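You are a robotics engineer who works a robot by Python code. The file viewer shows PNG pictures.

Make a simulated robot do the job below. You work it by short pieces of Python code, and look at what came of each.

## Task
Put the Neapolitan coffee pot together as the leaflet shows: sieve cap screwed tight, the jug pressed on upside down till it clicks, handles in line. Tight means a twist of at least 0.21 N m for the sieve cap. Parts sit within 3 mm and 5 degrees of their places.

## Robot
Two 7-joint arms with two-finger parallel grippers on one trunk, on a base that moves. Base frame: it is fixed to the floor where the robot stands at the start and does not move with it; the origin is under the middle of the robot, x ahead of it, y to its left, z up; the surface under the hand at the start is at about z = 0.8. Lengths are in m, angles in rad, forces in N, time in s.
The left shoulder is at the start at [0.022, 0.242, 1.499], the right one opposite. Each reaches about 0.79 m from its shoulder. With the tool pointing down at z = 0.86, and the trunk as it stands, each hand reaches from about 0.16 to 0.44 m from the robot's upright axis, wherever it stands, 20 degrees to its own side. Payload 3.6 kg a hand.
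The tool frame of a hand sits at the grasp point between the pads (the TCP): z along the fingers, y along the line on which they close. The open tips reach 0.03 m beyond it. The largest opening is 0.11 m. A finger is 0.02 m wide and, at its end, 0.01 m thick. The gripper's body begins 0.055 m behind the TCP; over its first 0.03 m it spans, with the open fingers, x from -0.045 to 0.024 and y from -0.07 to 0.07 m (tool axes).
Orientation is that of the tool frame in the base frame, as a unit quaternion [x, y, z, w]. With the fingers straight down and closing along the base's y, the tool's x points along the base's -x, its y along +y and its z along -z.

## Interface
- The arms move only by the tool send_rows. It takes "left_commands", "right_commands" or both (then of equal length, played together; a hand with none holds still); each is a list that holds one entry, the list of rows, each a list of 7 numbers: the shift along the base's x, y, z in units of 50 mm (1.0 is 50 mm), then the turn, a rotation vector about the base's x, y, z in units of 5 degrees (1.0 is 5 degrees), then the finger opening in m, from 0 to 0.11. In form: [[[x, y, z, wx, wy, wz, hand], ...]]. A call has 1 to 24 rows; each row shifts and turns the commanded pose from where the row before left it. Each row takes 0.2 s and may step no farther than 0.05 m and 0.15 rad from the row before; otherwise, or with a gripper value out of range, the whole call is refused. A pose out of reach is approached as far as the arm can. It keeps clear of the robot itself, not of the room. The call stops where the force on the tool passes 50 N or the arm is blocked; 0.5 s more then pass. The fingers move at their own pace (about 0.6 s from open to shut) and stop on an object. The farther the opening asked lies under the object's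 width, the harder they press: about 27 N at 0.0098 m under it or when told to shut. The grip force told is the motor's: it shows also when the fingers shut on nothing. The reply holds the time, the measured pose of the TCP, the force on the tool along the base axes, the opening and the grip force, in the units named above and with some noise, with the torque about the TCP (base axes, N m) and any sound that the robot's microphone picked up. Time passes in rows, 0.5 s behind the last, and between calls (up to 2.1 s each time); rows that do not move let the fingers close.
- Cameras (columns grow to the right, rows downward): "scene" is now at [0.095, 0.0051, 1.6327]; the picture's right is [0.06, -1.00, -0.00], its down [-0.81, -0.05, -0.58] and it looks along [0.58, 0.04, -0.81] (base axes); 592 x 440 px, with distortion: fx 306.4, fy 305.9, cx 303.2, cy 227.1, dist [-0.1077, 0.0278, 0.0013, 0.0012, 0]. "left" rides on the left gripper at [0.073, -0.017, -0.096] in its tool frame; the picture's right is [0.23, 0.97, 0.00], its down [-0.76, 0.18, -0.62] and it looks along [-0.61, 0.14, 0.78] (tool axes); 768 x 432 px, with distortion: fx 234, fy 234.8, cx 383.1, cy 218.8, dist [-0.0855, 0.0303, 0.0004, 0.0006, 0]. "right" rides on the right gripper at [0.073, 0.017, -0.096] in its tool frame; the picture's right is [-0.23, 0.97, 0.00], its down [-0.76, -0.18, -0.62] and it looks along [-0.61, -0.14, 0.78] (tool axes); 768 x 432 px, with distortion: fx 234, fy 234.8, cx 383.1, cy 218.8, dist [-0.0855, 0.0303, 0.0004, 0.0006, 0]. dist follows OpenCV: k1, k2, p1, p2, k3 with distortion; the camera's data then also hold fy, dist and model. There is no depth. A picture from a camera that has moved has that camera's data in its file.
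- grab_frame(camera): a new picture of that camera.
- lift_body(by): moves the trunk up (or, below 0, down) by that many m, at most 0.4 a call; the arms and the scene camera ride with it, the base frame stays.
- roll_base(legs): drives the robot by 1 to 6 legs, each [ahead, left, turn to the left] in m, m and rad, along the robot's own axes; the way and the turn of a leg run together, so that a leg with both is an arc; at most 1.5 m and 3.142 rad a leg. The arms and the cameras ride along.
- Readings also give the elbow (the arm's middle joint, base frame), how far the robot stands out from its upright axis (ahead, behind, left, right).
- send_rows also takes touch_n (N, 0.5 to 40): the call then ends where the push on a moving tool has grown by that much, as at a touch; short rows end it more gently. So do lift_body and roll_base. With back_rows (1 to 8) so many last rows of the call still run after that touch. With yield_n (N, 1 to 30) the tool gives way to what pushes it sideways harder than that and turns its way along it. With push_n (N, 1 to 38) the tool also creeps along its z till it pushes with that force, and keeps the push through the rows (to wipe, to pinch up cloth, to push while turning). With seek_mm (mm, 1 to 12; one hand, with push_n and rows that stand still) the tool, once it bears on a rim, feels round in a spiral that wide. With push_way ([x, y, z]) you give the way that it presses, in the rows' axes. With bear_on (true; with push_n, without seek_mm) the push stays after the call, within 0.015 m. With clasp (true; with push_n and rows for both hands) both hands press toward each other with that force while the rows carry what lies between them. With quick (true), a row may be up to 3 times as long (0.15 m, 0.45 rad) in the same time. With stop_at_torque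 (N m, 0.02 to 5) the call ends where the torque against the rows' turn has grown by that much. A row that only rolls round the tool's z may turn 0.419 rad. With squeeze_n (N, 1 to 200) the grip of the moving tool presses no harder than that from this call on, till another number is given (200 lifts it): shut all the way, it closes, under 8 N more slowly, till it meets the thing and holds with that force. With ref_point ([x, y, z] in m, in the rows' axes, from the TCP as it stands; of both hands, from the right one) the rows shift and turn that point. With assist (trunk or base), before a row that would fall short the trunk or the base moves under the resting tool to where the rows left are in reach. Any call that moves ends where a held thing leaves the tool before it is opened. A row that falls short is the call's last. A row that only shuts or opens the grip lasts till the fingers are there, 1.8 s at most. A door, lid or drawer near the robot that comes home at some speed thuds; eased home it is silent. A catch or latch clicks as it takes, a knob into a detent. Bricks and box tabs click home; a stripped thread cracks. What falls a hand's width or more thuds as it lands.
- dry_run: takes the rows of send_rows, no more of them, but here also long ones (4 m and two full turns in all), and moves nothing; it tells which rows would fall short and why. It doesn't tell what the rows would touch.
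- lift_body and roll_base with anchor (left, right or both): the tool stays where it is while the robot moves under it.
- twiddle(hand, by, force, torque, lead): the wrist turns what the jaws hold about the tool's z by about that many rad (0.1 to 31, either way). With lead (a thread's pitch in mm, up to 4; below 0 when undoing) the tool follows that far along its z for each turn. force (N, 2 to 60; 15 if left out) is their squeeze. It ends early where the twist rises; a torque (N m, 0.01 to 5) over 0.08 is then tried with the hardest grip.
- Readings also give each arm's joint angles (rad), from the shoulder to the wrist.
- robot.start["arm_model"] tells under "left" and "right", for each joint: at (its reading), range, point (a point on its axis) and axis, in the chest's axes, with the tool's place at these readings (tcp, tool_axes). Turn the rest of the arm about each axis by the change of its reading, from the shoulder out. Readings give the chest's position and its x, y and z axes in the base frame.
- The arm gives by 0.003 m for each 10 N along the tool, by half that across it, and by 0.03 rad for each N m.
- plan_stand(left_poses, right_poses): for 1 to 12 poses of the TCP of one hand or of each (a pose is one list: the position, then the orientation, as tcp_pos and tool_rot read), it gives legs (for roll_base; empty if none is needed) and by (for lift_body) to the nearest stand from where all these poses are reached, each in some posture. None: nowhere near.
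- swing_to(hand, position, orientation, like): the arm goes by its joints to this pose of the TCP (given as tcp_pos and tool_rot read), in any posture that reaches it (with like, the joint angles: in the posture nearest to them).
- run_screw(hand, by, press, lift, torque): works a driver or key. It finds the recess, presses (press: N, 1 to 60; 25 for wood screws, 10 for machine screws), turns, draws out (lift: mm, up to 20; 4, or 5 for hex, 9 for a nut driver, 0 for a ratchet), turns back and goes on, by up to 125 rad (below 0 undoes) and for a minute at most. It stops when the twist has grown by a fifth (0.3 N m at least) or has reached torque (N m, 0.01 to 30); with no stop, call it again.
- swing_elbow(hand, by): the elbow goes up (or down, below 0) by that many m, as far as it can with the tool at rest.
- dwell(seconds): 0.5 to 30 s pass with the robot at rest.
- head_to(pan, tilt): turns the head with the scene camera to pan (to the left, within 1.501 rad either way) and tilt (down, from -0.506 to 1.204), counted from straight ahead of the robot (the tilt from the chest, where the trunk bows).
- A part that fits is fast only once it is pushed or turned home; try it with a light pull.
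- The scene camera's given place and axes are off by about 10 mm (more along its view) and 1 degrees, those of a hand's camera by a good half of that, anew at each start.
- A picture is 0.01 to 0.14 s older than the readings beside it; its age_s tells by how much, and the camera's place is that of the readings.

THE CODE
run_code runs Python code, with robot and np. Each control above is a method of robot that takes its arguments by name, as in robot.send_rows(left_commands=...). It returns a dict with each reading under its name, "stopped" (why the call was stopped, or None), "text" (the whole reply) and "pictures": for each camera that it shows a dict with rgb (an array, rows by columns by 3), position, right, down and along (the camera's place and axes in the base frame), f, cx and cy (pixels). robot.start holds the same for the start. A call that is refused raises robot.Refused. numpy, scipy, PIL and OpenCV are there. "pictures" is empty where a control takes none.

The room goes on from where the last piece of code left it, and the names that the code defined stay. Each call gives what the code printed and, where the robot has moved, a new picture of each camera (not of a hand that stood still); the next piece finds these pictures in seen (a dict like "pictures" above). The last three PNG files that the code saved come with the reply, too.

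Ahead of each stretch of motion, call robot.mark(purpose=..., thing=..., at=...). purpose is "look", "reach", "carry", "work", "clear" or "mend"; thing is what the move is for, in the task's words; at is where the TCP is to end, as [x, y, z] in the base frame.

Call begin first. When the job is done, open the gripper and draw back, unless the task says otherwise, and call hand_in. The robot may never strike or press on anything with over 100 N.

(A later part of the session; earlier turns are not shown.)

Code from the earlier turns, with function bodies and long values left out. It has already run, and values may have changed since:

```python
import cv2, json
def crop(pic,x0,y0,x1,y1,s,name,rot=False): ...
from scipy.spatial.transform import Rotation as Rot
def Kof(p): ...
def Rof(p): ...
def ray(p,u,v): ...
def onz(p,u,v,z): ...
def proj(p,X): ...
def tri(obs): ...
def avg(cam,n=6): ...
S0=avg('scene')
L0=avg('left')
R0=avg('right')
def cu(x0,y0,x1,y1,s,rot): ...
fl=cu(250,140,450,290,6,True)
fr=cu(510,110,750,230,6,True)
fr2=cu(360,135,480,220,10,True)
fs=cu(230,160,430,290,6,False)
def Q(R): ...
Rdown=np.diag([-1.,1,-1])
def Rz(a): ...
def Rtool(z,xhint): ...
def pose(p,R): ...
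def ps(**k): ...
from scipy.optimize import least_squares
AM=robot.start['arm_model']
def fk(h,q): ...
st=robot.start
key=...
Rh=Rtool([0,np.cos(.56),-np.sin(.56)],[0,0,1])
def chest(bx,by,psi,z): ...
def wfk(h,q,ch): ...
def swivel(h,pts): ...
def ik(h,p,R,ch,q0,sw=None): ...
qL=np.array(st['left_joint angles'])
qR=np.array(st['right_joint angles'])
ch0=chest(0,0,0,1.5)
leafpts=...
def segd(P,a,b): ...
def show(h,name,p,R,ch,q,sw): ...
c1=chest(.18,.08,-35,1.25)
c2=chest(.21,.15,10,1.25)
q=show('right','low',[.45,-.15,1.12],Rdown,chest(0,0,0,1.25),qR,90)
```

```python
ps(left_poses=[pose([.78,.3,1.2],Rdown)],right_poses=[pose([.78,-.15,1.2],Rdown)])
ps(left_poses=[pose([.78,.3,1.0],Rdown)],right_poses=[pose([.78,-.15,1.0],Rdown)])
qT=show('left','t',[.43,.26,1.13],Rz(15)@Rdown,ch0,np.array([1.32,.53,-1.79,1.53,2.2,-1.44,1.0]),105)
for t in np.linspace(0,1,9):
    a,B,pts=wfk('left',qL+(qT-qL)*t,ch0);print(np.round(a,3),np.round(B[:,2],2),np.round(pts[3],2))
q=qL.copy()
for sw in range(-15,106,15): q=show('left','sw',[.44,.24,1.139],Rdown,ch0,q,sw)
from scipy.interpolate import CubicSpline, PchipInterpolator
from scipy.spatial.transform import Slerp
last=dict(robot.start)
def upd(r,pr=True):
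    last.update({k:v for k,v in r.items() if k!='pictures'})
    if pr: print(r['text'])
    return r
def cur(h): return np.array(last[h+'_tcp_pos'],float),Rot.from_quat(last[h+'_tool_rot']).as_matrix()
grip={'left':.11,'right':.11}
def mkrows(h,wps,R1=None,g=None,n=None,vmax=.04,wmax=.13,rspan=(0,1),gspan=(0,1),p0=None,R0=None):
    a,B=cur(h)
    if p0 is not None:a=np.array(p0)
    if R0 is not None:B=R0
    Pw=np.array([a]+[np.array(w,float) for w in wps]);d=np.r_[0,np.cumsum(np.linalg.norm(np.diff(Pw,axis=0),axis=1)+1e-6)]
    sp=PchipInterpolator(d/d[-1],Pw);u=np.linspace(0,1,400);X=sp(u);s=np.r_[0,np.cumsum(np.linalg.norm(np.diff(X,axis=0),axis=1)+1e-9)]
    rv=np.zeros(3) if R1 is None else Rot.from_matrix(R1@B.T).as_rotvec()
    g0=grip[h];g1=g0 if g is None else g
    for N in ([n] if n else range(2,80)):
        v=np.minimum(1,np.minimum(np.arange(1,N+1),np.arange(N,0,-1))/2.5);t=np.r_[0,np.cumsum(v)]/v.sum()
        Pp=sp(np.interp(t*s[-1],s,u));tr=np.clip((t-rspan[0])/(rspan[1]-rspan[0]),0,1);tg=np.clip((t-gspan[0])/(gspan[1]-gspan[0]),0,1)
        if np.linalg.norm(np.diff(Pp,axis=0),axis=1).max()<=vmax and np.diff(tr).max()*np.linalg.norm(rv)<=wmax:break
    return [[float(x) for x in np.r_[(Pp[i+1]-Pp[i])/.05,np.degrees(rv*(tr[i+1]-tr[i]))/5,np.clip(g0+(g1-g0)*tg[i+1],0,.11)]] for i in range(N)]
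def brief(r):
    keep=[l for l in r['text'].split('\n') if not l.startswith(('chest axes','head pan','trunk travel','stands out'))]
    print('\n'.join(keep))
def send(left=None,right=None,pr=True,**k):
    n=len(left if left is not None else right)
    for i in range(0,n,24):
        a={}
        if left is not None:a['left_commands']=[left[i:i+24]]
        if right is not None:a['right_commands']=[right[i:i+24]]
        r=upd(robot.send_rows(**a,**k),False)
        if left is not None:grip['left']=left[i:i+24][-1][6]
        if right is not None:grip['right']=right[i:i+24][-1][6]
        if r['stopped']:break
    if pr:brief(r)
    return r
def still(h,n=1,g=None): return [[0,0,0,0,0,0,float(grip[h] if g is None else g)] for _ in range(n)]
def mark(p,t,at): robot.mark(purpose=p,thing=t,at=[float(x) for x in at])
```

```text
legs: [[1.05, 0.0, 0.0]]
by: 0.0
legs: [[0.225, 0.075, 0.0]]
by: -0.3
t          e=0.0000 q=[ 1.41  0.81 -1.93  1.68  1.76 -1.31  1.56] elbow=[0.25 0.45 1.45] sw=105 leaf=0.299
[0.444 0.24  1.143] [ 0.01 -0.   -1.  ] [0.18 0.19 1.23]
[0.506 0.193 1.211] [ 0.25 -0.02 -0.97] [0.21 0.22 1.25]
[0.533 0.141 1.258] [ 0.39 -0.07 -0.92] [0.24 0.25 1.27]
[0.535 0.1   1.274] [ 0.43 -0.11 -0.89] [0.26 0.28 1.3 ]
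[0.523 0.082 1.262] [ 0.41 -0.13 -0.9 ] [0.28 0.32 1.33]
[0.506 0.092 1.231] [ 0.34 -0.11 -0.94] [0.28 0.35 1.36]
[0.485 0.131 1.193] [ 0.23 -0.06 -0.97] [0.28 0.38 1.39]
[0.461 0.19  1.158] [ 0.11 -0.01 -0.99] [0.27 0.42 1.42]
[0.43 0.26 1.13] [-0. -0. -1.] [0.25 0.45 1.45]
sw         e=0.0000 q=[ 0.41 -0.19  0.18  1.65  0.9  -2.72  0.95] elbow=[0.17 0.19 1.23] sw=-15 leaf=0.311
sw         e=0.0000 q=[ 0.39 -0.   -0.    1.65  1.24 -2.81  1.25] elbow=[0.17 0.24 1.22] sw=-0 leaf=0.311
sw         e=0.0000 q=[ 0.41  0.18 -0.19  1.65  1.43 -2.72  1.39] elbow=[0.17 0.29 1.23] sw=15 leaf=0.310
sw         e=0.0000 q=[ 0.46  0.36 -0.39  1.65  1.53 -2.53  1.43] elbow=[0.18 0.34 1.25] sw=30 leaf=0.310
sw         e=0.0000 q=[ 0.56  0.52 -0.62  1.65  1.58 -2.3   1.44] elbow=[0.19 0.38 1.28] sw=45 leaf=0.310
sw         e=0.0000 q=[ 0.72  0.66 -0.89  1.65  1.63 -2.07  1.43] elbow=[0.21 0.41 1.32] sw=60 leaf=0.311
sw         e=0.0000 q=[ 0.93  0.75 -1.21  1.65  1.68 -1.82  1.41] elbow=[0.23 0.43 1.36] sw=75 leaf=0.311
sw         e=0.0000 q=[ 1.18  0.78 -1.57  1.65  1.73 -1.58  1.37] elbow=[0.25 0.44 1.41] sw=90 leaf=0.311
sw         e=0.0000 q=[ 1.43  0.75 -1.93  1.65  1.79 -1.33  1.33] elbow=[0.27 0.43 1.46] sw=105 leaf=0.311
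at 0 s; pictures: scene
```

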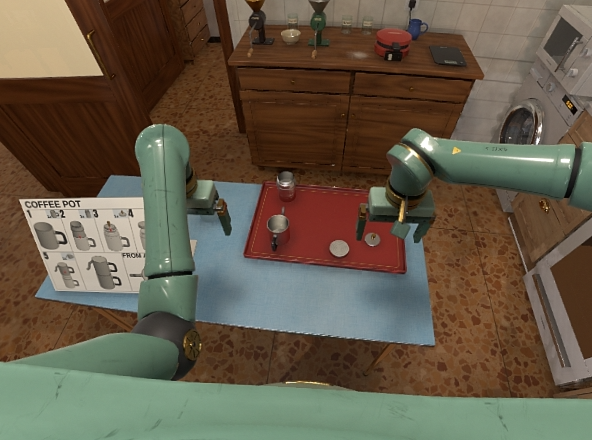

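```python
for z in [1.35,1.25,1.15,1.05,0.95]:
    for x in [.63,.70,.78]:
        r=robot.plan_stand(left_poses=[pose([x,.315,z],Rdown)],right_poses=[pose([x,-.165,z],Rdown)]);print(z,x,r['legs'],r['by'])
```

```text
1.35 0.63 [[0.15, 0.0, 0.0]] 0.0
1.35 0.7 [[1.05, 0.0, 0.0]] 0.0
1.35 0.78 [[1.05, 0.0, 0.0]] 0.0
1.25 0.63 [[0.15, 0.0, 0.0]] 0.0
1.25 0.7 [[0.225, 0.0, 0.0]] -0.3
1.25 0.78 [[1.05, 0.0, 0.0]] 0.0
1.15 0.63 [[0.15, 0.0, 0.0]] -0.1
1.15 0.7 [[0.225, 0.0, 0.0]] -0.3
1.15 0.78 [[0.225, 0.075, 0.0]] -0.3
1.05 0.63 [[0.15, 0.075, 0.0]] -0.1
1.05 0.7 [[0.15, 0.075, 0.0]] -0.3
1.05 0.78 [[0.225, 0.075, 0.0]] -0.3
0.95 0.63 [[0.15, 0.0, 0.0]] -0.2
0.95 0.7 [[0.15, 0.0, 0.0]] -0.4
0.95 0.78 [[0.225, 0.075, 0.0]] -0.3
at 0 s; pictures: scene
```

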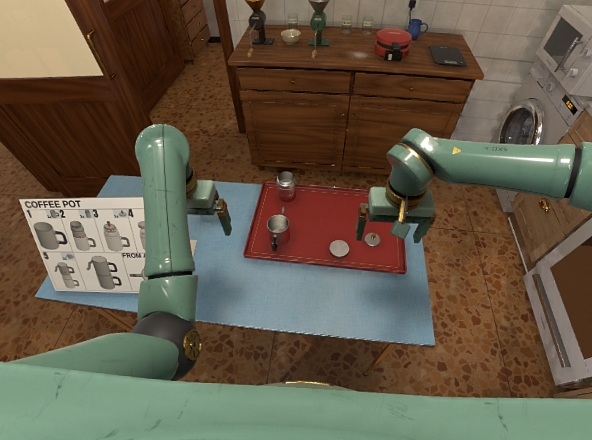

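```python
mark('reach','inner sleeve of the coffee pot',[.805,.106,.925])
r=upd(robot.swing_elbow(hand='left',by=0.25))
```

```text
t: 2.6
left_tcp_pos: [0.4397, 0.2393, 1.139]
left_tool_rot: [0.0, 1.0, 0.0, 0.0]
left_force: [-0.1, 0.1, -0.5]
left_torque: [-0.04, 0.01, -0.01]
left_opening: 0.1101
left_gripper_force: 0.1
left_joint angles: [1.206, 0.782, -1.595, 1.651, 1.738, -1.562, 1.372]
left_elbow: [0.2491, 0.4379, 1.4125]
left hand out of reach, approached as far as the arm can: row 1
right_tcp_pos: [0.4498, -0.1517, 1.1236]
right_tool_rot: [0.001, 1.0, 0.0, -0.001]
right_force: [0.3, 0.2, 0.2]
right_torque: [-0.01, -0.04, -0.02]
right_opening: 0.11
right_gripper_force: 0.0
right_joint angles: [1.319, 0.525, -1.794, 1.527, -2.204, 1.44, -2.487]
right_elbow: [0.2938, -0.3737, 1.4209]
trunk travel left (down, up): [-0.612, 0.151]
robot x, y, heading: [-0.0029, -0.0021, 0.0]
stands out: [0.508, 0.286, 0.508, 0.445]
chest position: [0.0035, -0.0008, 1.501]
chest axes: [[1.0, 0.0001, -0.0062], [-0.0001, 1.0, -0.0001], [0.0062, 0.0001, 1.0]]
head pan, tilt: [0.065, 0.946]
at 3 s; pictures: scene
```

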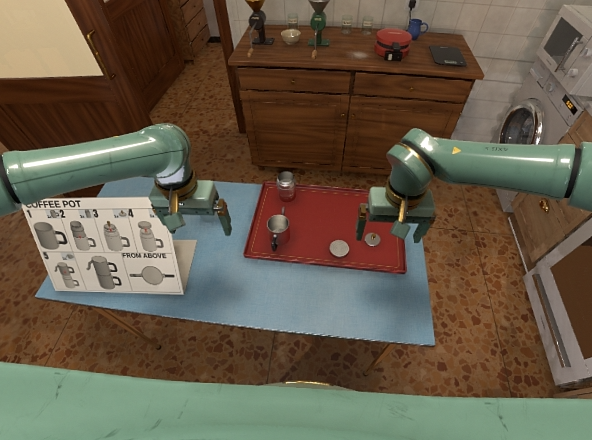

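```python
S1=avg('scene');crop(S1,100,190,200,300,9,'a.png')
r=upd(robot.lift_body(by=-0.3,anchor='both'))
```

```text
t: 7.7
left_tcp_pos: [0.4382, 0.2386, 1.1395]
left_tool_rot: [0.0, 1.0, 0.0, 0.0]
left_force: [-0.5, -0.1, 0.5]
left_torque: [-0.01, 0.01, 0.03]
left_opening: 0.1101
left_gripper_force: 0.0
left_joint angles: [2.053, 0.904, -1.571, 1.916, 2.63, -2.18, 1.803]
left_elbow: [0.2714, 0.4661, 1.2703]
right_tcp_pos: [0.449, -0.1527, 1.1234]
right_tool_rot: [0.002, 1.0, 0.0, 0.0]
right_force: [0.2, -0.3, 0.1]
right_torque: [-0.02, -0.01, -0.02]
right_opening: 0.11
right_gripper_force: 0.0
right_joint angles: [2.042, 0.66, -1.614, 1.85, -1.95, 2.03, -2.621]
right_elbow: [0.3193, -0.4102, 1.2824]
trunk travel left (down, up): [-0.312, 0.451]
robot x, y, heading: [-0.0029, -0.0021, 0.0]
stands out: [0.506, 0.286, 0.533, 0.472]
chest position: [0.0499, 0.0002, 1.1991]
chest axes: [[0.9906, 0.0, -0.1369], [0.0, 1.0, 0.0], [0.1369, 0.0, 0.9906]]
head pan, tilt: [0.065, 0.946]
at 8 s; pictures: scene, a.png
```

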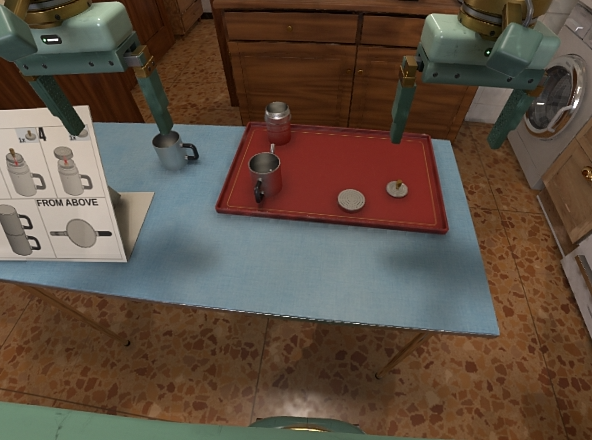

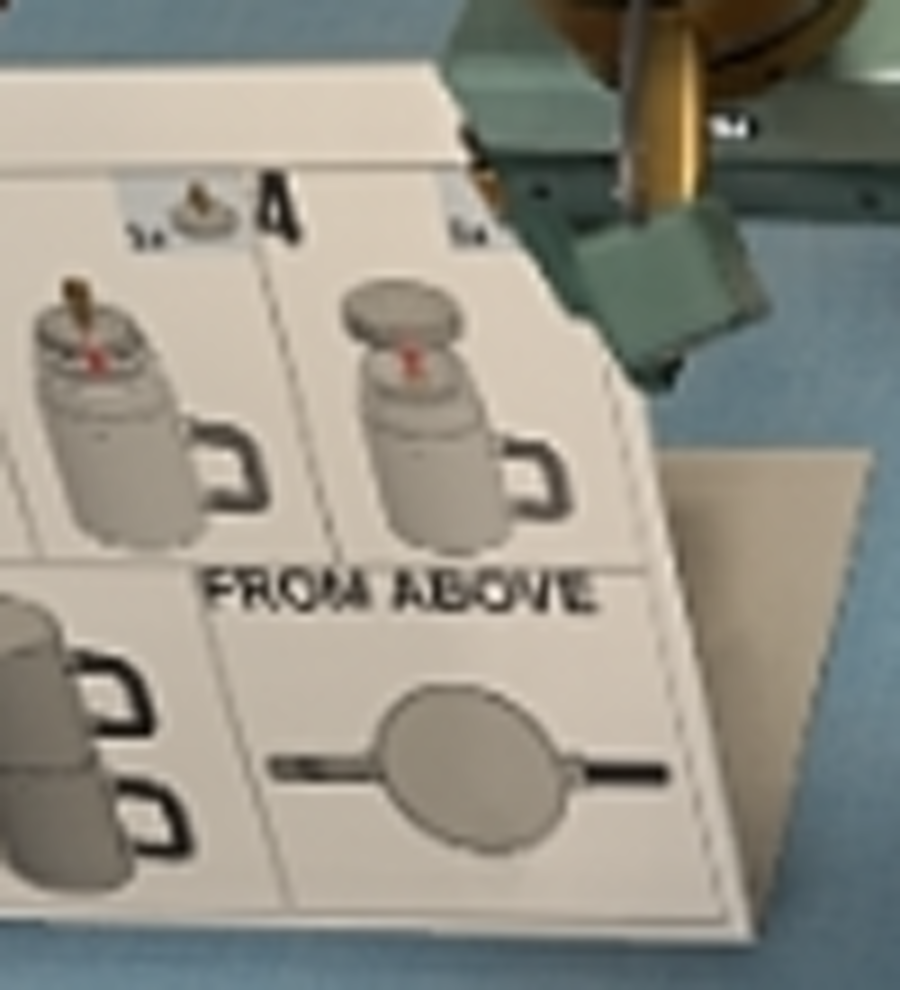

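```python
VIEWS={}
def snap(name,cam,n=5):
    q=avg(cam,n);q['cam']=cam
    q['state']={k:last[k] for k in last if k.startswith(('left_','right_','robot x','chest'))}
    VIEWS[name]=q;return q
for n,q,c in [('S0',S0,'scene'),('L0',L0,'left'),('R0',R0,'right')]:
    q['cam']=c;q['state']={k:st[k] for k in st if k.startswith(('left_','right_','robot x','chest'))};VIEWS[n]=q
S2=snap('S2','scene')
crop(S2,140,90,310,215,7,'a.png')
r=upd(robot.roll_base(legs=[[0.18,0.09,-0.314]]))
```

```text
t: 10.7
left_tcp_pos: [0.6848, 0.1543, 1.1392]
left_tool_rot: [0.157, 0.988, 0.0, -0.001]
left_force: [-0.4, 0.8, 0.0]
left_torque: [-0.02, -0.01, 0.02]
left_opening: 0.1101
left_gripper_force: 0.1
left_joint angles: [2.051, 0.904, -1.571, 1.916, 2.63, -2.18, 1.803]
left_elbow: [0.5991, 0.4236, 1.2681]
right_tcp_pos: [0.5758, -0.2241, 1.1233]
right_tool_rot: [0.157, 0.988, 0.0, 0.0]
right_force: [0.6, -0.2, 0.6]
right_torque: [-0.03, -0.04, -0.01]
right_opening: 0.11
right_gripper_force: 0.0
right_joint angles: [2.042, 0.66, -1.614, 1.85, -1.95, 2.03, -2.621]
right_elbow: [0.3741, -0.4316, 1.2817]
trunk travel left (down, up): [-0.312, 0.451]
robot x, y, heading: [0.1933, 0.0614, -0.314]
stands out: [0.506, 0.287, 0.533, 0.472]
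chest position: [0.2414, 0.0443, 1.1981]
chest axes: [[0.9421, -0.3061, -0.1368], [0.309, 0.9511, 0.0], [0.1301, -0.0422, 0.9906]]
head pan, tilt: [0.065, 0.946]
at 11 s; pictures: scene, right, left, a.png
```

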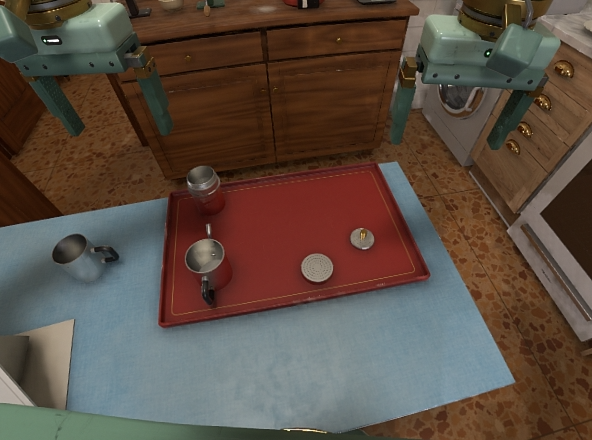

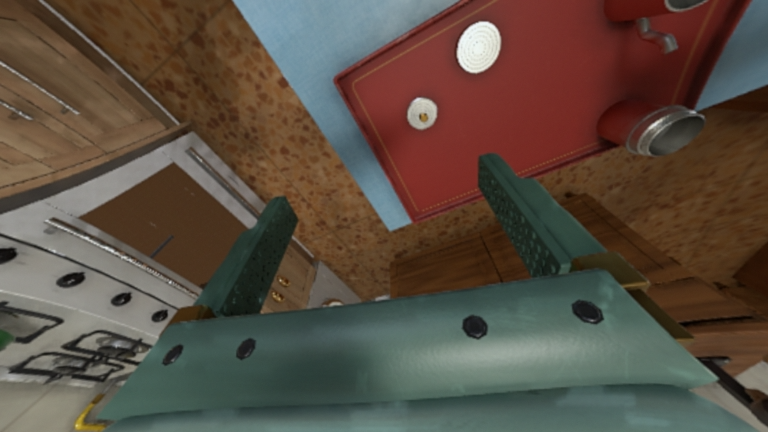

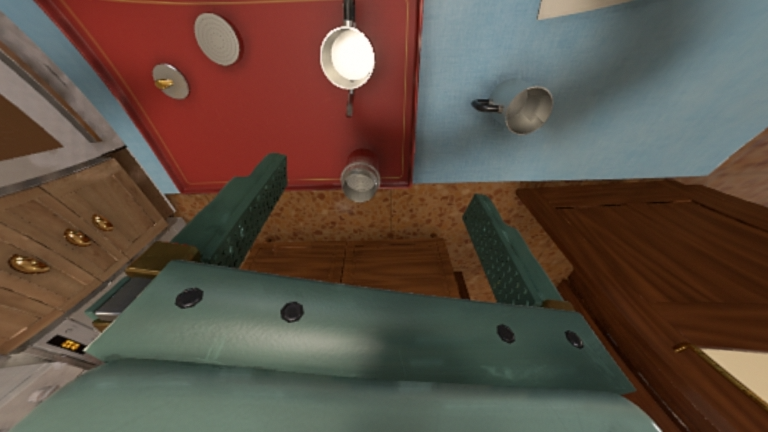

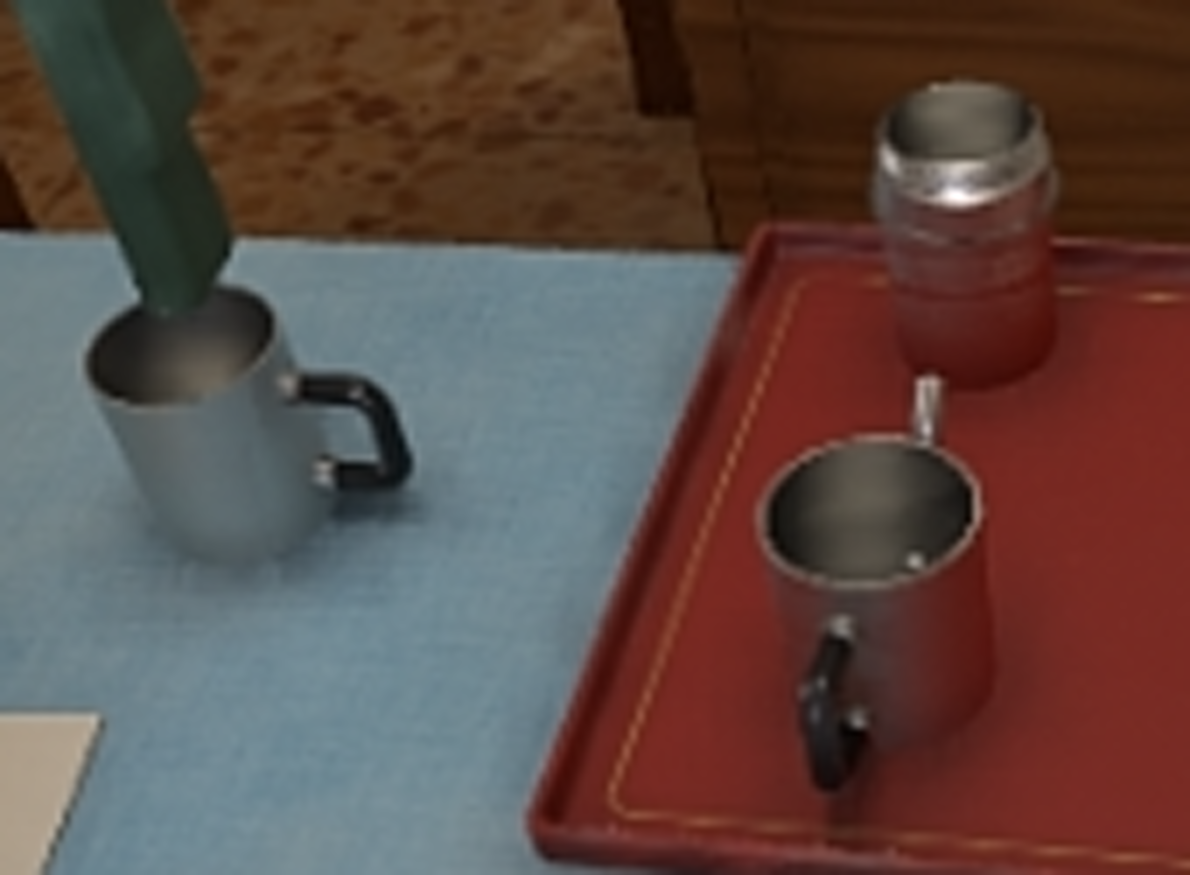

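```python
S3=snap('S3','scene');L1=snap('L1','left');R1=snap('R1','right')
crop(R1,585,0,725,170,7,'a.png',True)
crop(L1,305,0,565,210,5,'b.png',True)
crop(S3,40,155,250,320,6,'c.png')
```

```text
at 11 s; pictures: a.png, b.png, c.png
```

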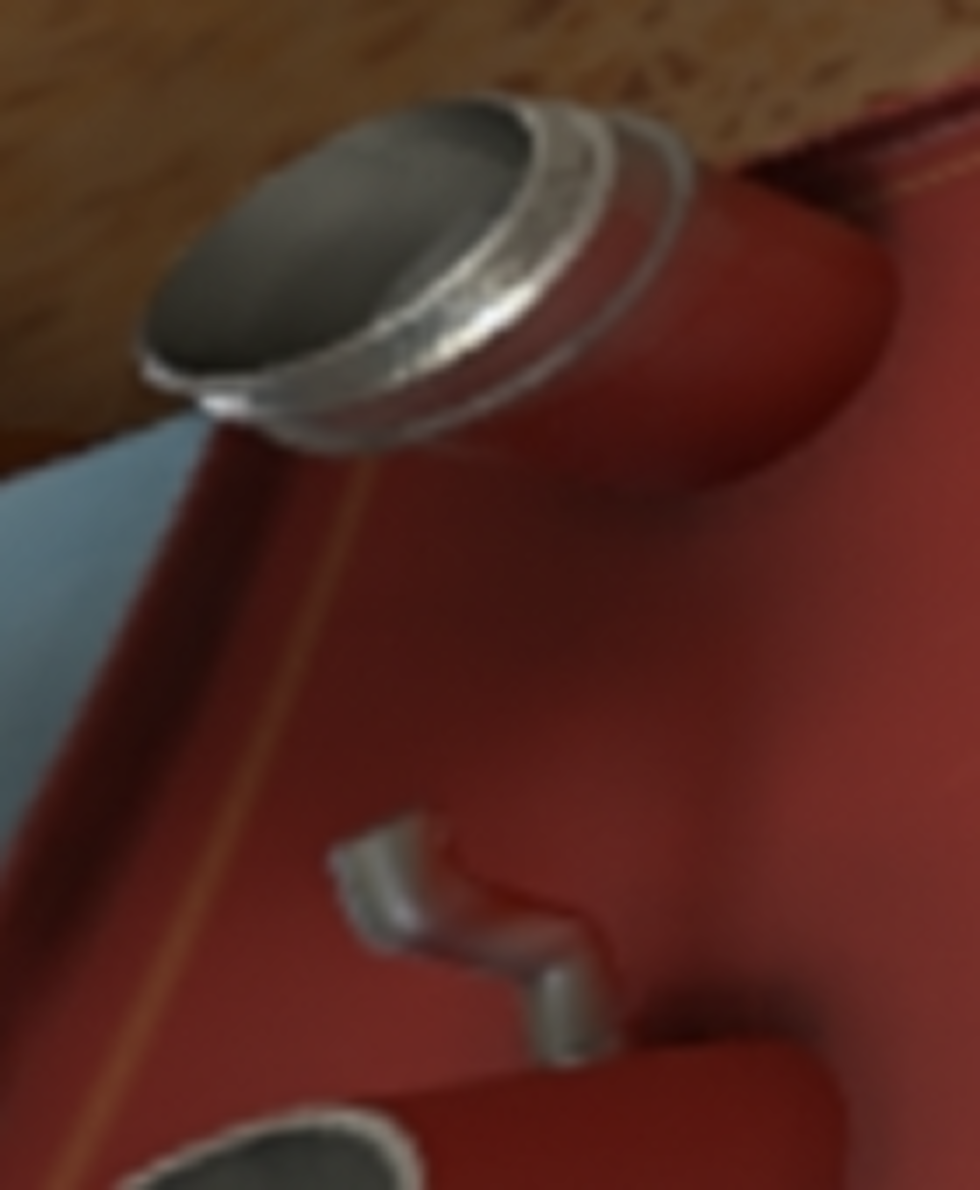

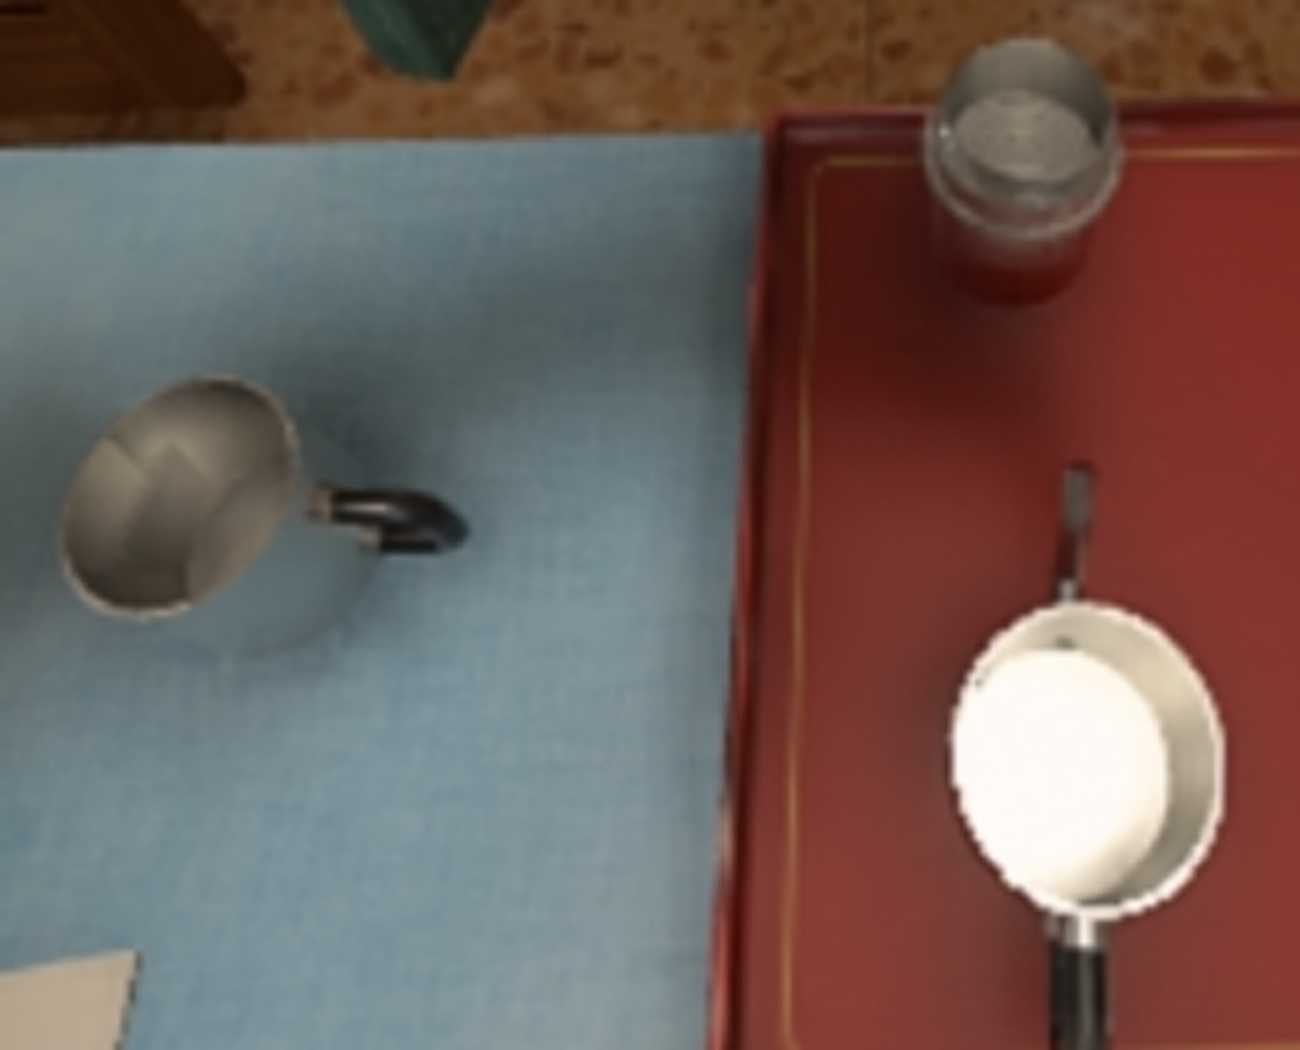

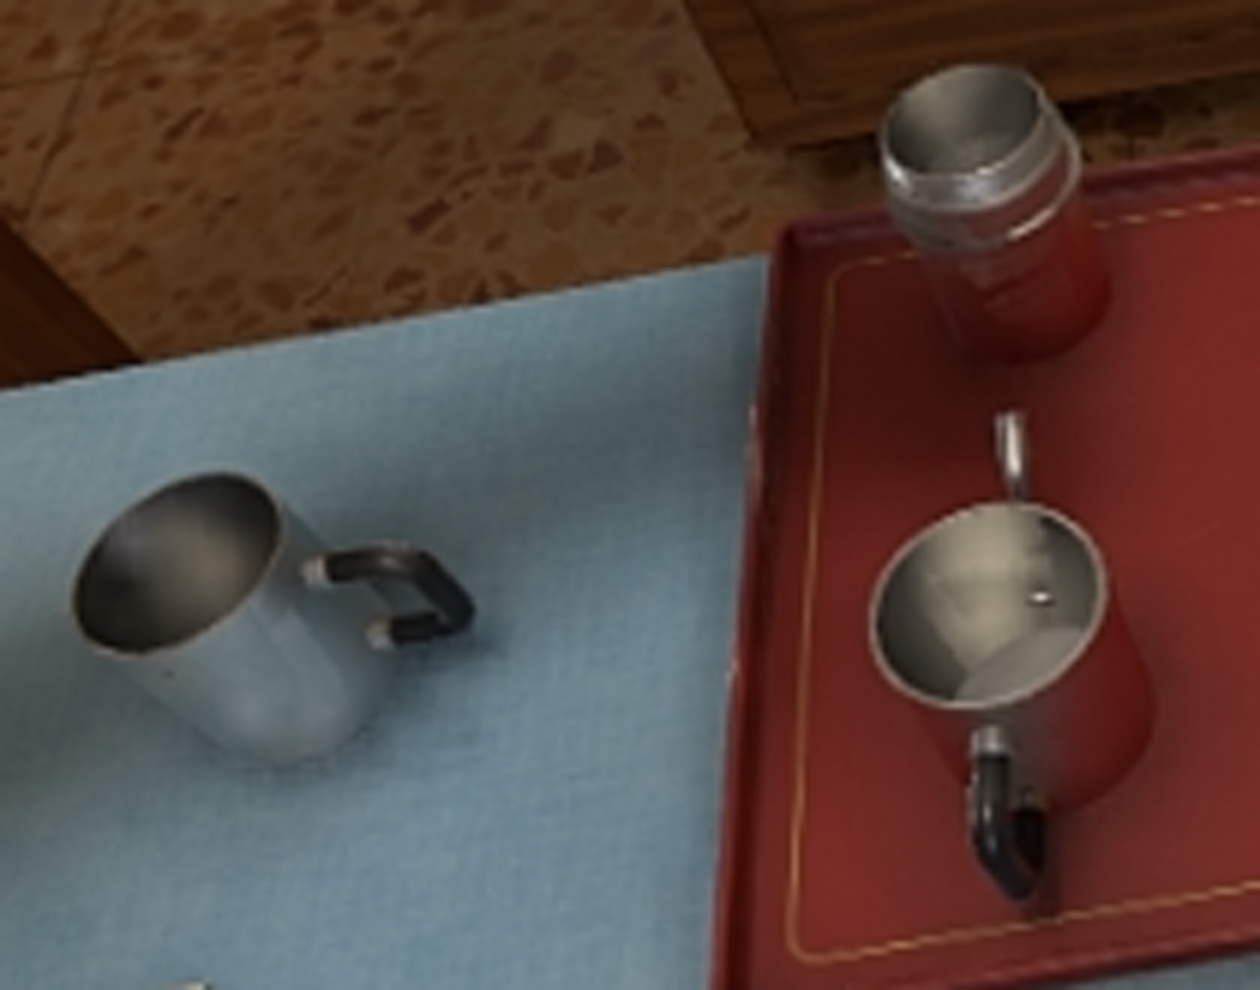

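```python
from scipy.ndimage import map_coordinates, gaussian_filter, gaussian_filter1d
CAL={c:np.zeros(6) for c in ['scene','left','right']};DV={}
def corr(p,c,dv=None):
    q=dict(p);R=Rof(p);U,_,Vt=np.linalg.svd(R);R=U@Vt
    if dv is not None:c=c+dv
    q['position']=np.array(p['position'])+R.T@c[:3];R2=Rot.from_rotvec(c[3:]).as_matrix()@R
    q['right'],q['down'],q['along']=R2;return q
def V(n): p=VIEWS[n];return corr(p,CAL[p['cam']],DV.get(n))
def rays(p,uv):
    n=cv2.undistortPointsIter(np.array(uv,float).reshape(-1,1,2),Kof(p),np.array(p['dist'],float),None,None,(3,50,1e-9))[:,0]
    return np.c_[n,np.ones(len(n))]
def ortho(p,z,x0,x1,y0,y1,res):
    xs=np.arange(x1,x0,-res);ys=np.arange(y1,y0,-res);X,Y=np.meshgrid(xs,ys,indexing='ij')
    Pn=np.c_[X.ravel(),Y.ravel(),np.full(X.size,z)];uv=proj(p,Pn);ok=((Pn-p['position'])@p['along']>0.02)
    uv[~ok]=-100;uv=np.clip(uv,-100,2000)
    return cv2.remap(p['rgb'],uv[:,0].reshape(X.shape).astype(np.float32),uv[:,1].reshape(X.shape).astype(np.float32),cv2.INTER_CUBIC),xs,ys
FM={}
_oc={}
def flo(n):
    if n not in _oc:
        p=V(n);im,xs,ys=ortho(p,0,-.3,2.0,-1.3,1.6,.005);g=im.astype(np.float32).mean(2)
        hsv=cv2.cvtColor(im,cv2.COLOR_RGB2HSV);m=((hsv[...,0]>5)&(hsv[...,0]<22)&(hsv[...,1]>70)).astype(np.float32)
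        g=np.log(g+10);_oc[n]=(gaussian_filter(g,1)-gaussian_filter(g,6),m,xs,ys,p)
    return _oc[n]
def fmatch(a,b,H=14,S=14):
    ga,ma,xs,ys,pa=flo(a);gb,mb,_,_,pb=flo(b);out=[]
    for i in range(H+S,len(xs)-H-S,16):
        for j in range(H+S,len(ys)-H-S,16):
            if ma[i-H-3:i+H+4,j-H-3:j+H+4].mean()<.99 or mb[i-H:i+H+1,j-H:j+H+1].mean()<.97:continue
            c=cv2.matchTemplate(gb[i-H-S:i+H+S+1,j-H-S:j+H+S+1],ga[i-H:i+H+1,j-H:j+H+1],cv2.TM_CCOEFF_NORMED)
            k,l=np.unravel_index(c.argmax(),c.shape)
            if c.max()<.8 or min(k,l)<1 or max(k,l)>2*S-1:continue
            c2=c.copy();c2[max(k-4,0):k+5,max(l-4,0):l+5]=-1
            if c2.max()>c.max()-.25:continue
            dk=(c[k-1,l]-c[k+1,l])/(2*(c[k-1,l]-2*c[k,l]+c[k+1,l]));dl=(c[k,l-1]-c[k,l+1])/(2*(c[k,l-1]-2*c[k,l]+c[k,l+1]))
            out.append(np.r_[proj(pa,[xs[i],ys[j],0])[0],proj(pb,[xs[i]-(k+dk-S)*.005,ys[j]-(l+dl-S)*.005,0])[0]])
    if len(out)>2:
        o=np.array(out);FM[a,b]=(rays(pa,o[:,:2]),rays(pb,o[:,2:]))
    return len(out)
import itertools
S1['cam']='scene';VIEWS['S0']=S1
print({(a,b):fmatch(a,b) for a,b in itertools.combinations(VIEWS,2)})
def circ(c,n=72):
    a=np.linspace(0,2*np.pi,n,endpoint=False);return np.c_[c[0]+c[3]*np.cos(a),c[1]+c[3]*np.sin(a),np.full(n,c[2])]
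CIR={'boiler':np.array([.708,.36,.8855,.031]),'jug':np.array([.629,.114,.889,.032]),'sleeve':np.array([.803,.106,.916,.025]),'cap':np.array([.588,-.076,.83,.029]),'disc':np.array([.63,-.18,.822,.023])}
# seed points by hand on the rims
f2=cu(140,90,310,215,7,False);fR1=cu(585,0,725,170,7,True);fL1=cu(305,0,565,210,5,True);fS3=cu(40,155,250,320,6,False);fL0b=cu(110,110,230,180,10,True)
seed={('boiler','S2'):(f2,[(86,360),(150,405),(240,375),(277,325),(235,287)]),('jug','S2'):(f2,[(761,520),(850,586),(979,500),(885,438)]),('sleeve','S2'):(f2,[(886,125),(950,160),(1037,120),(965,83)]),
('boiler','L1'):(fL1,[(62,535),(140,613),(295,460),(215,377),(110,435),(250,555)]),('jug','L1'):(fL1,[(955,740),(1100,914),(1221,770),(1080,605)]),('sleeve','L1'):(fL1,[(942,110),(1025,40),(1113,112),(1025,183)]),
('boiler','S3'):(fS3,[(73,600),(130,656),(280,525),(220,473),(120,515),(235,612)]),('jug','S3'):(fS3,[(873,620),(965,706),(1104,585),(1010,504)]),('sleeve','S3'):(fS3,[(886,135),(945,175),(1043,105),(980,66)]),
('sleeve','R1'):(fR1,[(142,340),(220,380),(400,322),(538,160),(460,97),(260,190)]),
('boiler','L0'):(fl,[(150,245),(235,302),(328,235),(245,180)]),('boiler','R0'):(fr,[(103,285),(160,308),(330,262),(454,155),(400,119),(230,170)]),
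('cap','R0'):(fr2,[(236,555),(390,693),(574,515),(425,379)]),('cap','L0'):(fL0b,[(168,300),(265,204),(510,430),(410,526)]),('cap','S0'):(fs,[(597,530),(656,479),(716,530),(657,582)]),
('disc','R0'):(fr2,[(800,260),(930,145),(1054,245)]),('disc','L0'):(fL0b,[(690,205),(760,147),(990,335),(920,403)]),('disc','S0'):(fs,[(808,477),(855,436),(902,477)])}
CO={k:rays(VIEWS[k[1]],[f(*x) for x in pts]) for k,(f,pts) in seed.items()}
def hit(p,n,z):
    d=n@Rof(p);t=(z-p['position'][2])/d[:,2];return p['position']+d*t[:,None],t
def cres(p,n,c):
    X,t=hit(p,n,c[2]);e=X[:,:2]-c[:2];e/=np.linalg.norm(e,axis=1)[:,None]
    A=np.c_[c[:2]+e*c[3],np.full(len(e),c[2])];T=np.c_[-e[:,1],e[:,0],np.zeros(len(e))]
    a=(A-p['position'])@Rof(p).T;b=(A+T*1e-4-p['position'])@Rof(p).T;a=a[:,:2]/a[:,2:];b=b[:,:2]/b[:,2:]
    tt=b-a;tt/=np.linalg.norm(tt,axis=1)[:,None];d=n[:,:2]-a
    return (d[:,0]*tt[:,1]-d[:,1]*tt[:,0])*p['f']
EXTRA=[]
def BA(pr=True):
    cams=list(CAL);vs=sorted({k[1] for k in CO}|{a for k in FM for a in k});cs=[c for c in CIR if any(k[0]==c for k in CO)]
    x0=np.concatenate([CAL[c] for c in cams]+[DV.get(v,np.zeros(6)) for v in vs]+[CIR[c] for c in cs])
    def un(x): return {c:x[6*i:6*i+6] for i,c in enumerate(cams)},{v:x[18+6*i:24+6*i] for i,v in enumerate(vs)},{c:x[18+6*len(vs)+4*i:22+6*len(vs)+4*i] for i,c in enumerate(cs)}
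    def f(x,det=False):
        cal,dv,ci=un(x);W={v:corr(VIEWS[v],cal[VIEWS[v]['cam']],dv[v]) for v in vs};r=[];D={}
        for c in cams:r.append(cal[c]/(np.r_[[.01]*3,[.015]*3]*(1 if c=='scene' else .55))*.5)
        for v in vs:r.append(dv[v]/np.r_[[.0004]*3,[.001]*3]*.5)
        for (a,b),(na,nb) in FM.items():
            Xa,ta=hit(W[a],na,0);Xb,tb=hit(W[b],nb,0);e=((Xa-Xb)[:,:2]/.006);D[a,b]=e;r.append(e.ravel()*min(1,(15/len(e))**.5)*2)
        for (c,v),n in CO.items():
            e=cres(W[v],n,ci[c]);D[c,v]=e;r.append(e*min(1,(10/len(e))**.5)*2)
        for g in EXTRA:r.append(g(cal,W,ci))
        return D if det else np.concatenate(r)
    s=least_squares(f,x0,loss='soft_l1',x_scale=.001,max_nfev=40);cal,dv,ci=un(s.x);CAL.update(cal);DV.update(dv);CIR.update(ci)
    sd=un(np.sqrt(np.diag(np.linalg.inv(s.jac.T@s.jac)))*.5)
    if pr:
        for c in cams:print(c,CAL[c],'+-',sd[0][c])
        for c in cs:print(c,CIR[c],'+-',sd[2][c])
        print({'-'.join(k):round(float(np.median(np.abs(e))),2) for k,e in f(s.x,True).items()})
BA()
```

```text
{('S0', 'L0'): 0, ('S0', 'R0'): 34, ('S0', 'S2'): 74, ('S0', 'S3'): 41, ('S0', 'L1'): 2, ('S0', 'R1'): 72, ('L0', 'R0'): 0, ('L0', 'S2'): 0, ('L0', 'S3'): 0, ('L0', 'L1'): 0, ('L0', 'R1'): 0, ('R0', 'S2'): 29, ('R0', 'S3'): 22, ('R0', 'L1'): 0, ('R0', 'R1'): 52, ('S2', 'S3'): 34, ('S2', 'L1'): 0, ('S2', 'R1'): 34, ('S3', 'L1'): 0, ('S3', 'R1'): 37, ('L1', 'R1'): 18}
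scene [ 0.0042  0.0071 -0.0037  0.0074  0.0004 -0.0095] +- [0.0023 0.0027 0.0027 0.0014 0.0028 0.0037]
left [ 0.001  -0.004   0.0036  0.0052 -0.0036 -0.0017] +- [0.0027 0.0032 0.0027 0.0017 0.0031 0.0036]
right [ 0.0048 -0.0037  0.0065  0.007  -0.0019  0.0084] +- [0.0018 0.0023 0.0023 0.0017 0.0028 0.0036]
boiler [0.7118 0.3649 0.8771 0.0325] +- [0.0041 0.0032 0.0022 0.0002]
jug [0.629  0.1135 0.8835 0.0333] +- [0.0031 0.0025 0.0021 0.0002]
sleeve [0.8046 0.1044 0.9042 0.0264] +- [0.0033 0.0029 0.0021 0.0002]
cap [ 0.5882 -0.0762  0.8234  0.0304] +- [0.0026 0.0022 0.0024 0.0002]
disc [ 0.631  -0.1825  0.8175  0.0251] +- [0.0024 0.0023 0.0025 0.0002]
{'S0-R0': 0.07, 'S0-S2': 0.05, 'S0-S3': 0.06, 'S0-R1': 0.07, 'R0-S2': 0.07, 'R0-S3': 0.1, 'R0-R1': 0.06, 'S2-S3': 0.05, 'S2-R1': 0.08, 'S3-R1': 0.14, 'L1-R1': 0.07, 'boiler-S2': 0.13, 'jug-S2': 0.2, 'sleeve-S2': 0.45, 'boiler-L1': 0.46, 'jug-L1': 0.14, 'sleeve-L1': 0.35, 'boiler-S3': 0.15, 'jug-S3': 0.16, 'sleeve-S3': 0.29, 'sleeve-R1': 0.29, 'boiler-L0': 0.24, 'boiler-R0': 0.26, 'cap-R0': 0.22, 'cap-L0': 0.31, 'cap-S0': 0.12, 'disc-R0': 0.09, 'disc-L0': 0.3, 'disc-S0': 0.1}
at 11 s; pictures: none, as the robot has not moved
```

```python
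def chn(): return np.array(last['chest position'],float),np.array(last['chest axes'],float).T
def chestb(bx,by,psi): return np.array([bx,by,1.198])+Rz(psi)@np.array([.052,0,0]),Rz(psi)@Rot.from_euler('y',.137).as_matrix()
def sim(h,rows,ch=None,q=None,p=None,R=None,sw=None,every=2):
    ch=ch or chn();q=np.array(last[h+'_joint angles']) if q is None else q
    a,B,pts=wfk(h,q,ch);p=a if p is None else np.array(p);R=B if R is None else R;s0=swivel(h,pts);sw=s0 if sw is None else sw
    for i,w in enumerate(rows):
        p=p+np.array(w[:3])*.05;R=Rot.from_rotvec(np.radians(np.array(w[3:6])*5)).as_matrix()@R;s=s0+(sw-s0)*(i+1)/len(rows)
        if (len(rows)-1-i)%every==0:q=show(h,str(i),p,R,ch,q,s)
        else:q,_=ik(h,p,R,ch,q,s)
    return q,p,R
def mid(A,B,t): return Rot.from_rotvec(Rot.from_matrix(B@A.T).as_rotvec()*t).as_matrix()@A
Rpark=mid(cur('right')[1],Rz(-26)@Rh,.3)
rl=mkrows('left',[[.79,.104,.985]],Rz(10)@Rdown,g=.09,n=9);rr=mkrows('right',[[.53,-.41,1.08]],Rpark,g=.07,n=9)
sim('left',rl);q,p,R=sim('right',rr)
c2=chestb(.205,.10,8);p,R,_=wfk('right',q,c2);print('at stand 2',p)
q,p,R=sim('right',mkrows('right',[[.71,.29,.86]],Rh,p0=p,R0=R),c2,q,p,R,sw=80,every=3)
print('to jug');q,p,R=sim('right',mkrows('right',[[.68,.18,.96],[.629,.114,.95],[.629,.114,.885]],Rz(-7)@Rdown,p0=p,R0=R),c2,q,p,R,sw=90,every=3)
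print('hand-over');q,p,R=sim('right',mkrows('right',[[.64,.12,1.06]],Rtool([0,1,0],[-1,0,0]),p0=p,R0=R),c2,q,p,R,sw=70,every=3)
print(robot.dry_run(left_commands=[rl],right_commands=[rr])['text'])
```

```text
0          e=0.0000 q=[ 2.03  0.9  -1.57  1.9   2.6  -2.16  1.81] elbow=[0.6  0.42 1.26] sw=90 leaf=0.177
2          e=0.0000 q=[ 1.92  0.85 -1.57  1.82  2.45 -2.09  1.84] elbow=[0.61 0.4  1.24] sw=90 leaf=0.163
4          e=0.0000 q=[ 1.81  0.79 -1.57  1.71  2.31 -2.    1.86] elbow=[0.62 0.39 1.22] sw=90 leaf=0.147
6          e=0.0000 q=[ 1.72  0.71 -1.57  1.56  2.19 -1.92  1.88] elbow=[0.63 0.36 1.2 ] sw=90 leaf=0.134
8          e=0.0000 q=[ 1.67  0.66 -1.57  1.46  2.13 -1.86  1.88] elbow=[0.64 0.35 1.18] sw=90 leaf=0.129
0          e=0.0000 q=[ 2.05  0.69 -1.63  1.85 -1.93  2.01 -2.62] elbow=[ 0.36 -0.44  1.28] sw=96 leaf=0.656
2          e=0.0000 q=[ 2.07  0.83 -1.71  1.84 -1.84  1.95 -2.63] elbow=[ 0.33 -0.46  1.27] sw=96 leaf=0.678
4          e=0.0000 q=[ 2.09  0.96 -1.79  1.79 -1.77  1.91 -2.68] elbow=[ 0.29 -0.48  1.27] sw=96 leaf=0.678
6          e=0.0000 q=[ 2.1   1.06 -1.87  1.7  -1.71  1.91 -2.75] elbow=[ 0.26 -0.49  1.26] sw=96 leaf=0.678
8          e=0.0000 q=[ 2.1   1.11 -1.9   1.62 -1.69  1.93 -2.81] elbow=[ 0.25 -0.49  1.25] sw=96 leaf=0.678
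at stand 2 [ 0.7143 -0.1763  1.0803]
2          e=0.0000 q=[ 1.83  1.02 -1.68  1.65 -1.6   1.75 -2.43] elbow=[ 0.53 -0.35  1.21] sw=93 leaf=0.567
5          e=0.0000 q=[ 1.59  0.86 -1.55  1.65 -1.5   1.44 -1.96] elbow=[ 0.56 -0.31  1.17] sw=89 leaf=0.520
8          e=0.0000 q=[ 1.42  0.65 -1.52  1.58 -1.45  1.09 -1.56] elbow=[ 0.59 -0.26  1.12] sw=86 leaf=0.438
11         e=0.0000 q=[ 1.31  0.4  -1.56  1.4  -1.4   0.74 -1.23] elbow=[ 0.59 -0.18  1.08] sw=83 leaf=0.349
14         e=0.0000 q=[ 1.23  0.18 -1.6   1.18 -1.31  0.51 -1.08] elbow=[ 0.59 -0.12  1.05] sw=80 leaf=0.277
to jug
2          e=0.0000 q=[ 1.34  0.24 -1.57  1.29 -1.49  0.79 -1.17] elbow=[ 0.6  -0.14  1.09] sw=82 leaf=0.302
5          e=0.0000 q=[ 1.48  0.33 -1.54  1.44 -1.66  1.16 -1.39] elbow=[ 0.61 -0.16  1.13] sw=84 leaf=0.325
8          e=0.0000 q=[ 1.54  0.43 -1.55  1.66 -1.86  1.43 -1.6 ] elbow=[ 0.61 -0.19  1.15] sw=86 leaf=0.330
11         e=0.0000 q=[ 1.55  0.46 -1.62  1.85 -2.11  1.62 -1.76] elbow=[ 0.61 -0.2   1.15] sw=88 leaf=0.307
14         e=0.0000 q=[ 1.5   0.36 -1.72  1.8  -2.32  1.68 -1.91] elbow=[ 0.61 -0.17  1.13] sw=90 leaf=0.269
hand-over
1          e=0.0000 q=[ 1.48  0.46 -1.65  1.89 -2.3   1.57 -1.9 ] elbow=[ 0.61 -0.2   1.13] sw=87 leaf=0.297
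4          e=0.0000 q=[ 1.4   0.68 -1.51  2.05 -2.16  1.21 -1.89] elbow=[ 0.58 -0.27  1.12] sw=83 leaf=0.362
7          e=0.0000 q=[ 1.24  0.83 -1.34  2.11 -1.92  0.85 -2.02] elbow=[ 0.55 -0.31  1.1 ] sw=79 leaf=0.413
10         e=0.0000 q=[ 1.04  0.89 -1.16  2.09 -1.42  0.55 -2.44] elbow=[ 0.52 -0.33  1.07] sw=74 leaf=0.443
13         e=0.0000 q=[ 0.89  0.86 -1.04  2.05 -0.87  0.49 -3.  ] elbow=[ 0.5  -0.32  1.04] sw=70 leaf=0.449
every row is in reach
at 11 s; pictures: scene
```

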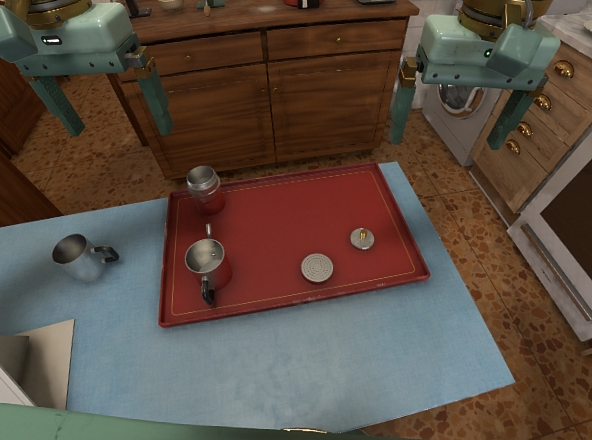

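```python
mark('reach','inner sleeve of the coffee pot',[.805,.104,.912])
r=send(rl,rr)
L2=snap('L2','left');R2=snap('R2','right');S4=snap('S4','scene')
crop(L2,290,70,410,190,8,'a.png',True)
```

```text
t: 13.4
left_tcp_pos: [0.7924, 0.101, 0.9831]
left_tool_rot: [-0.087, 0.996, 0.0, 0.002]
left_force: [-0.2, 0.8, -0.7]
left_torque: [0.03, 0.04, 0.01]
left_opening: 0.09
left_gripper_force: 0.1
left_joint angles: [1.691, 0.656, -1.616, 1.456, 2.136, -1.831, 1.864]
left_elbow: [0.6379, 0.3439, 1.1901]
right_tcp_pos: [0.5283, -0.411, 1.0802]
right_tool_rot: [0.378, 0.91, 0.144, -0.091]
right_force: [-0.7, -0.9, 0.0]
right_torque: [-0.03, -0.04, -0.02]
right_opening: 0.0693
right_gripper_force: 0.1
right_joint angles: [1.922, 1.124, -1.662, 1.613, -1.815, 2.044, -2.834]
right_elbow: [0.2532, -0.4941, 1.2294]
left joints allow a turn about the tool's z of: [5.236, -1.222]
right joints allow a turn about the tool's z of: [5.934, -0.175]
robot x, y, heading: [0.1932, 0.0614, -0.314]
chest position: [0.2418, 0.044, 1.198]
at 13 s; pictures: scene, right, left, a.png
```

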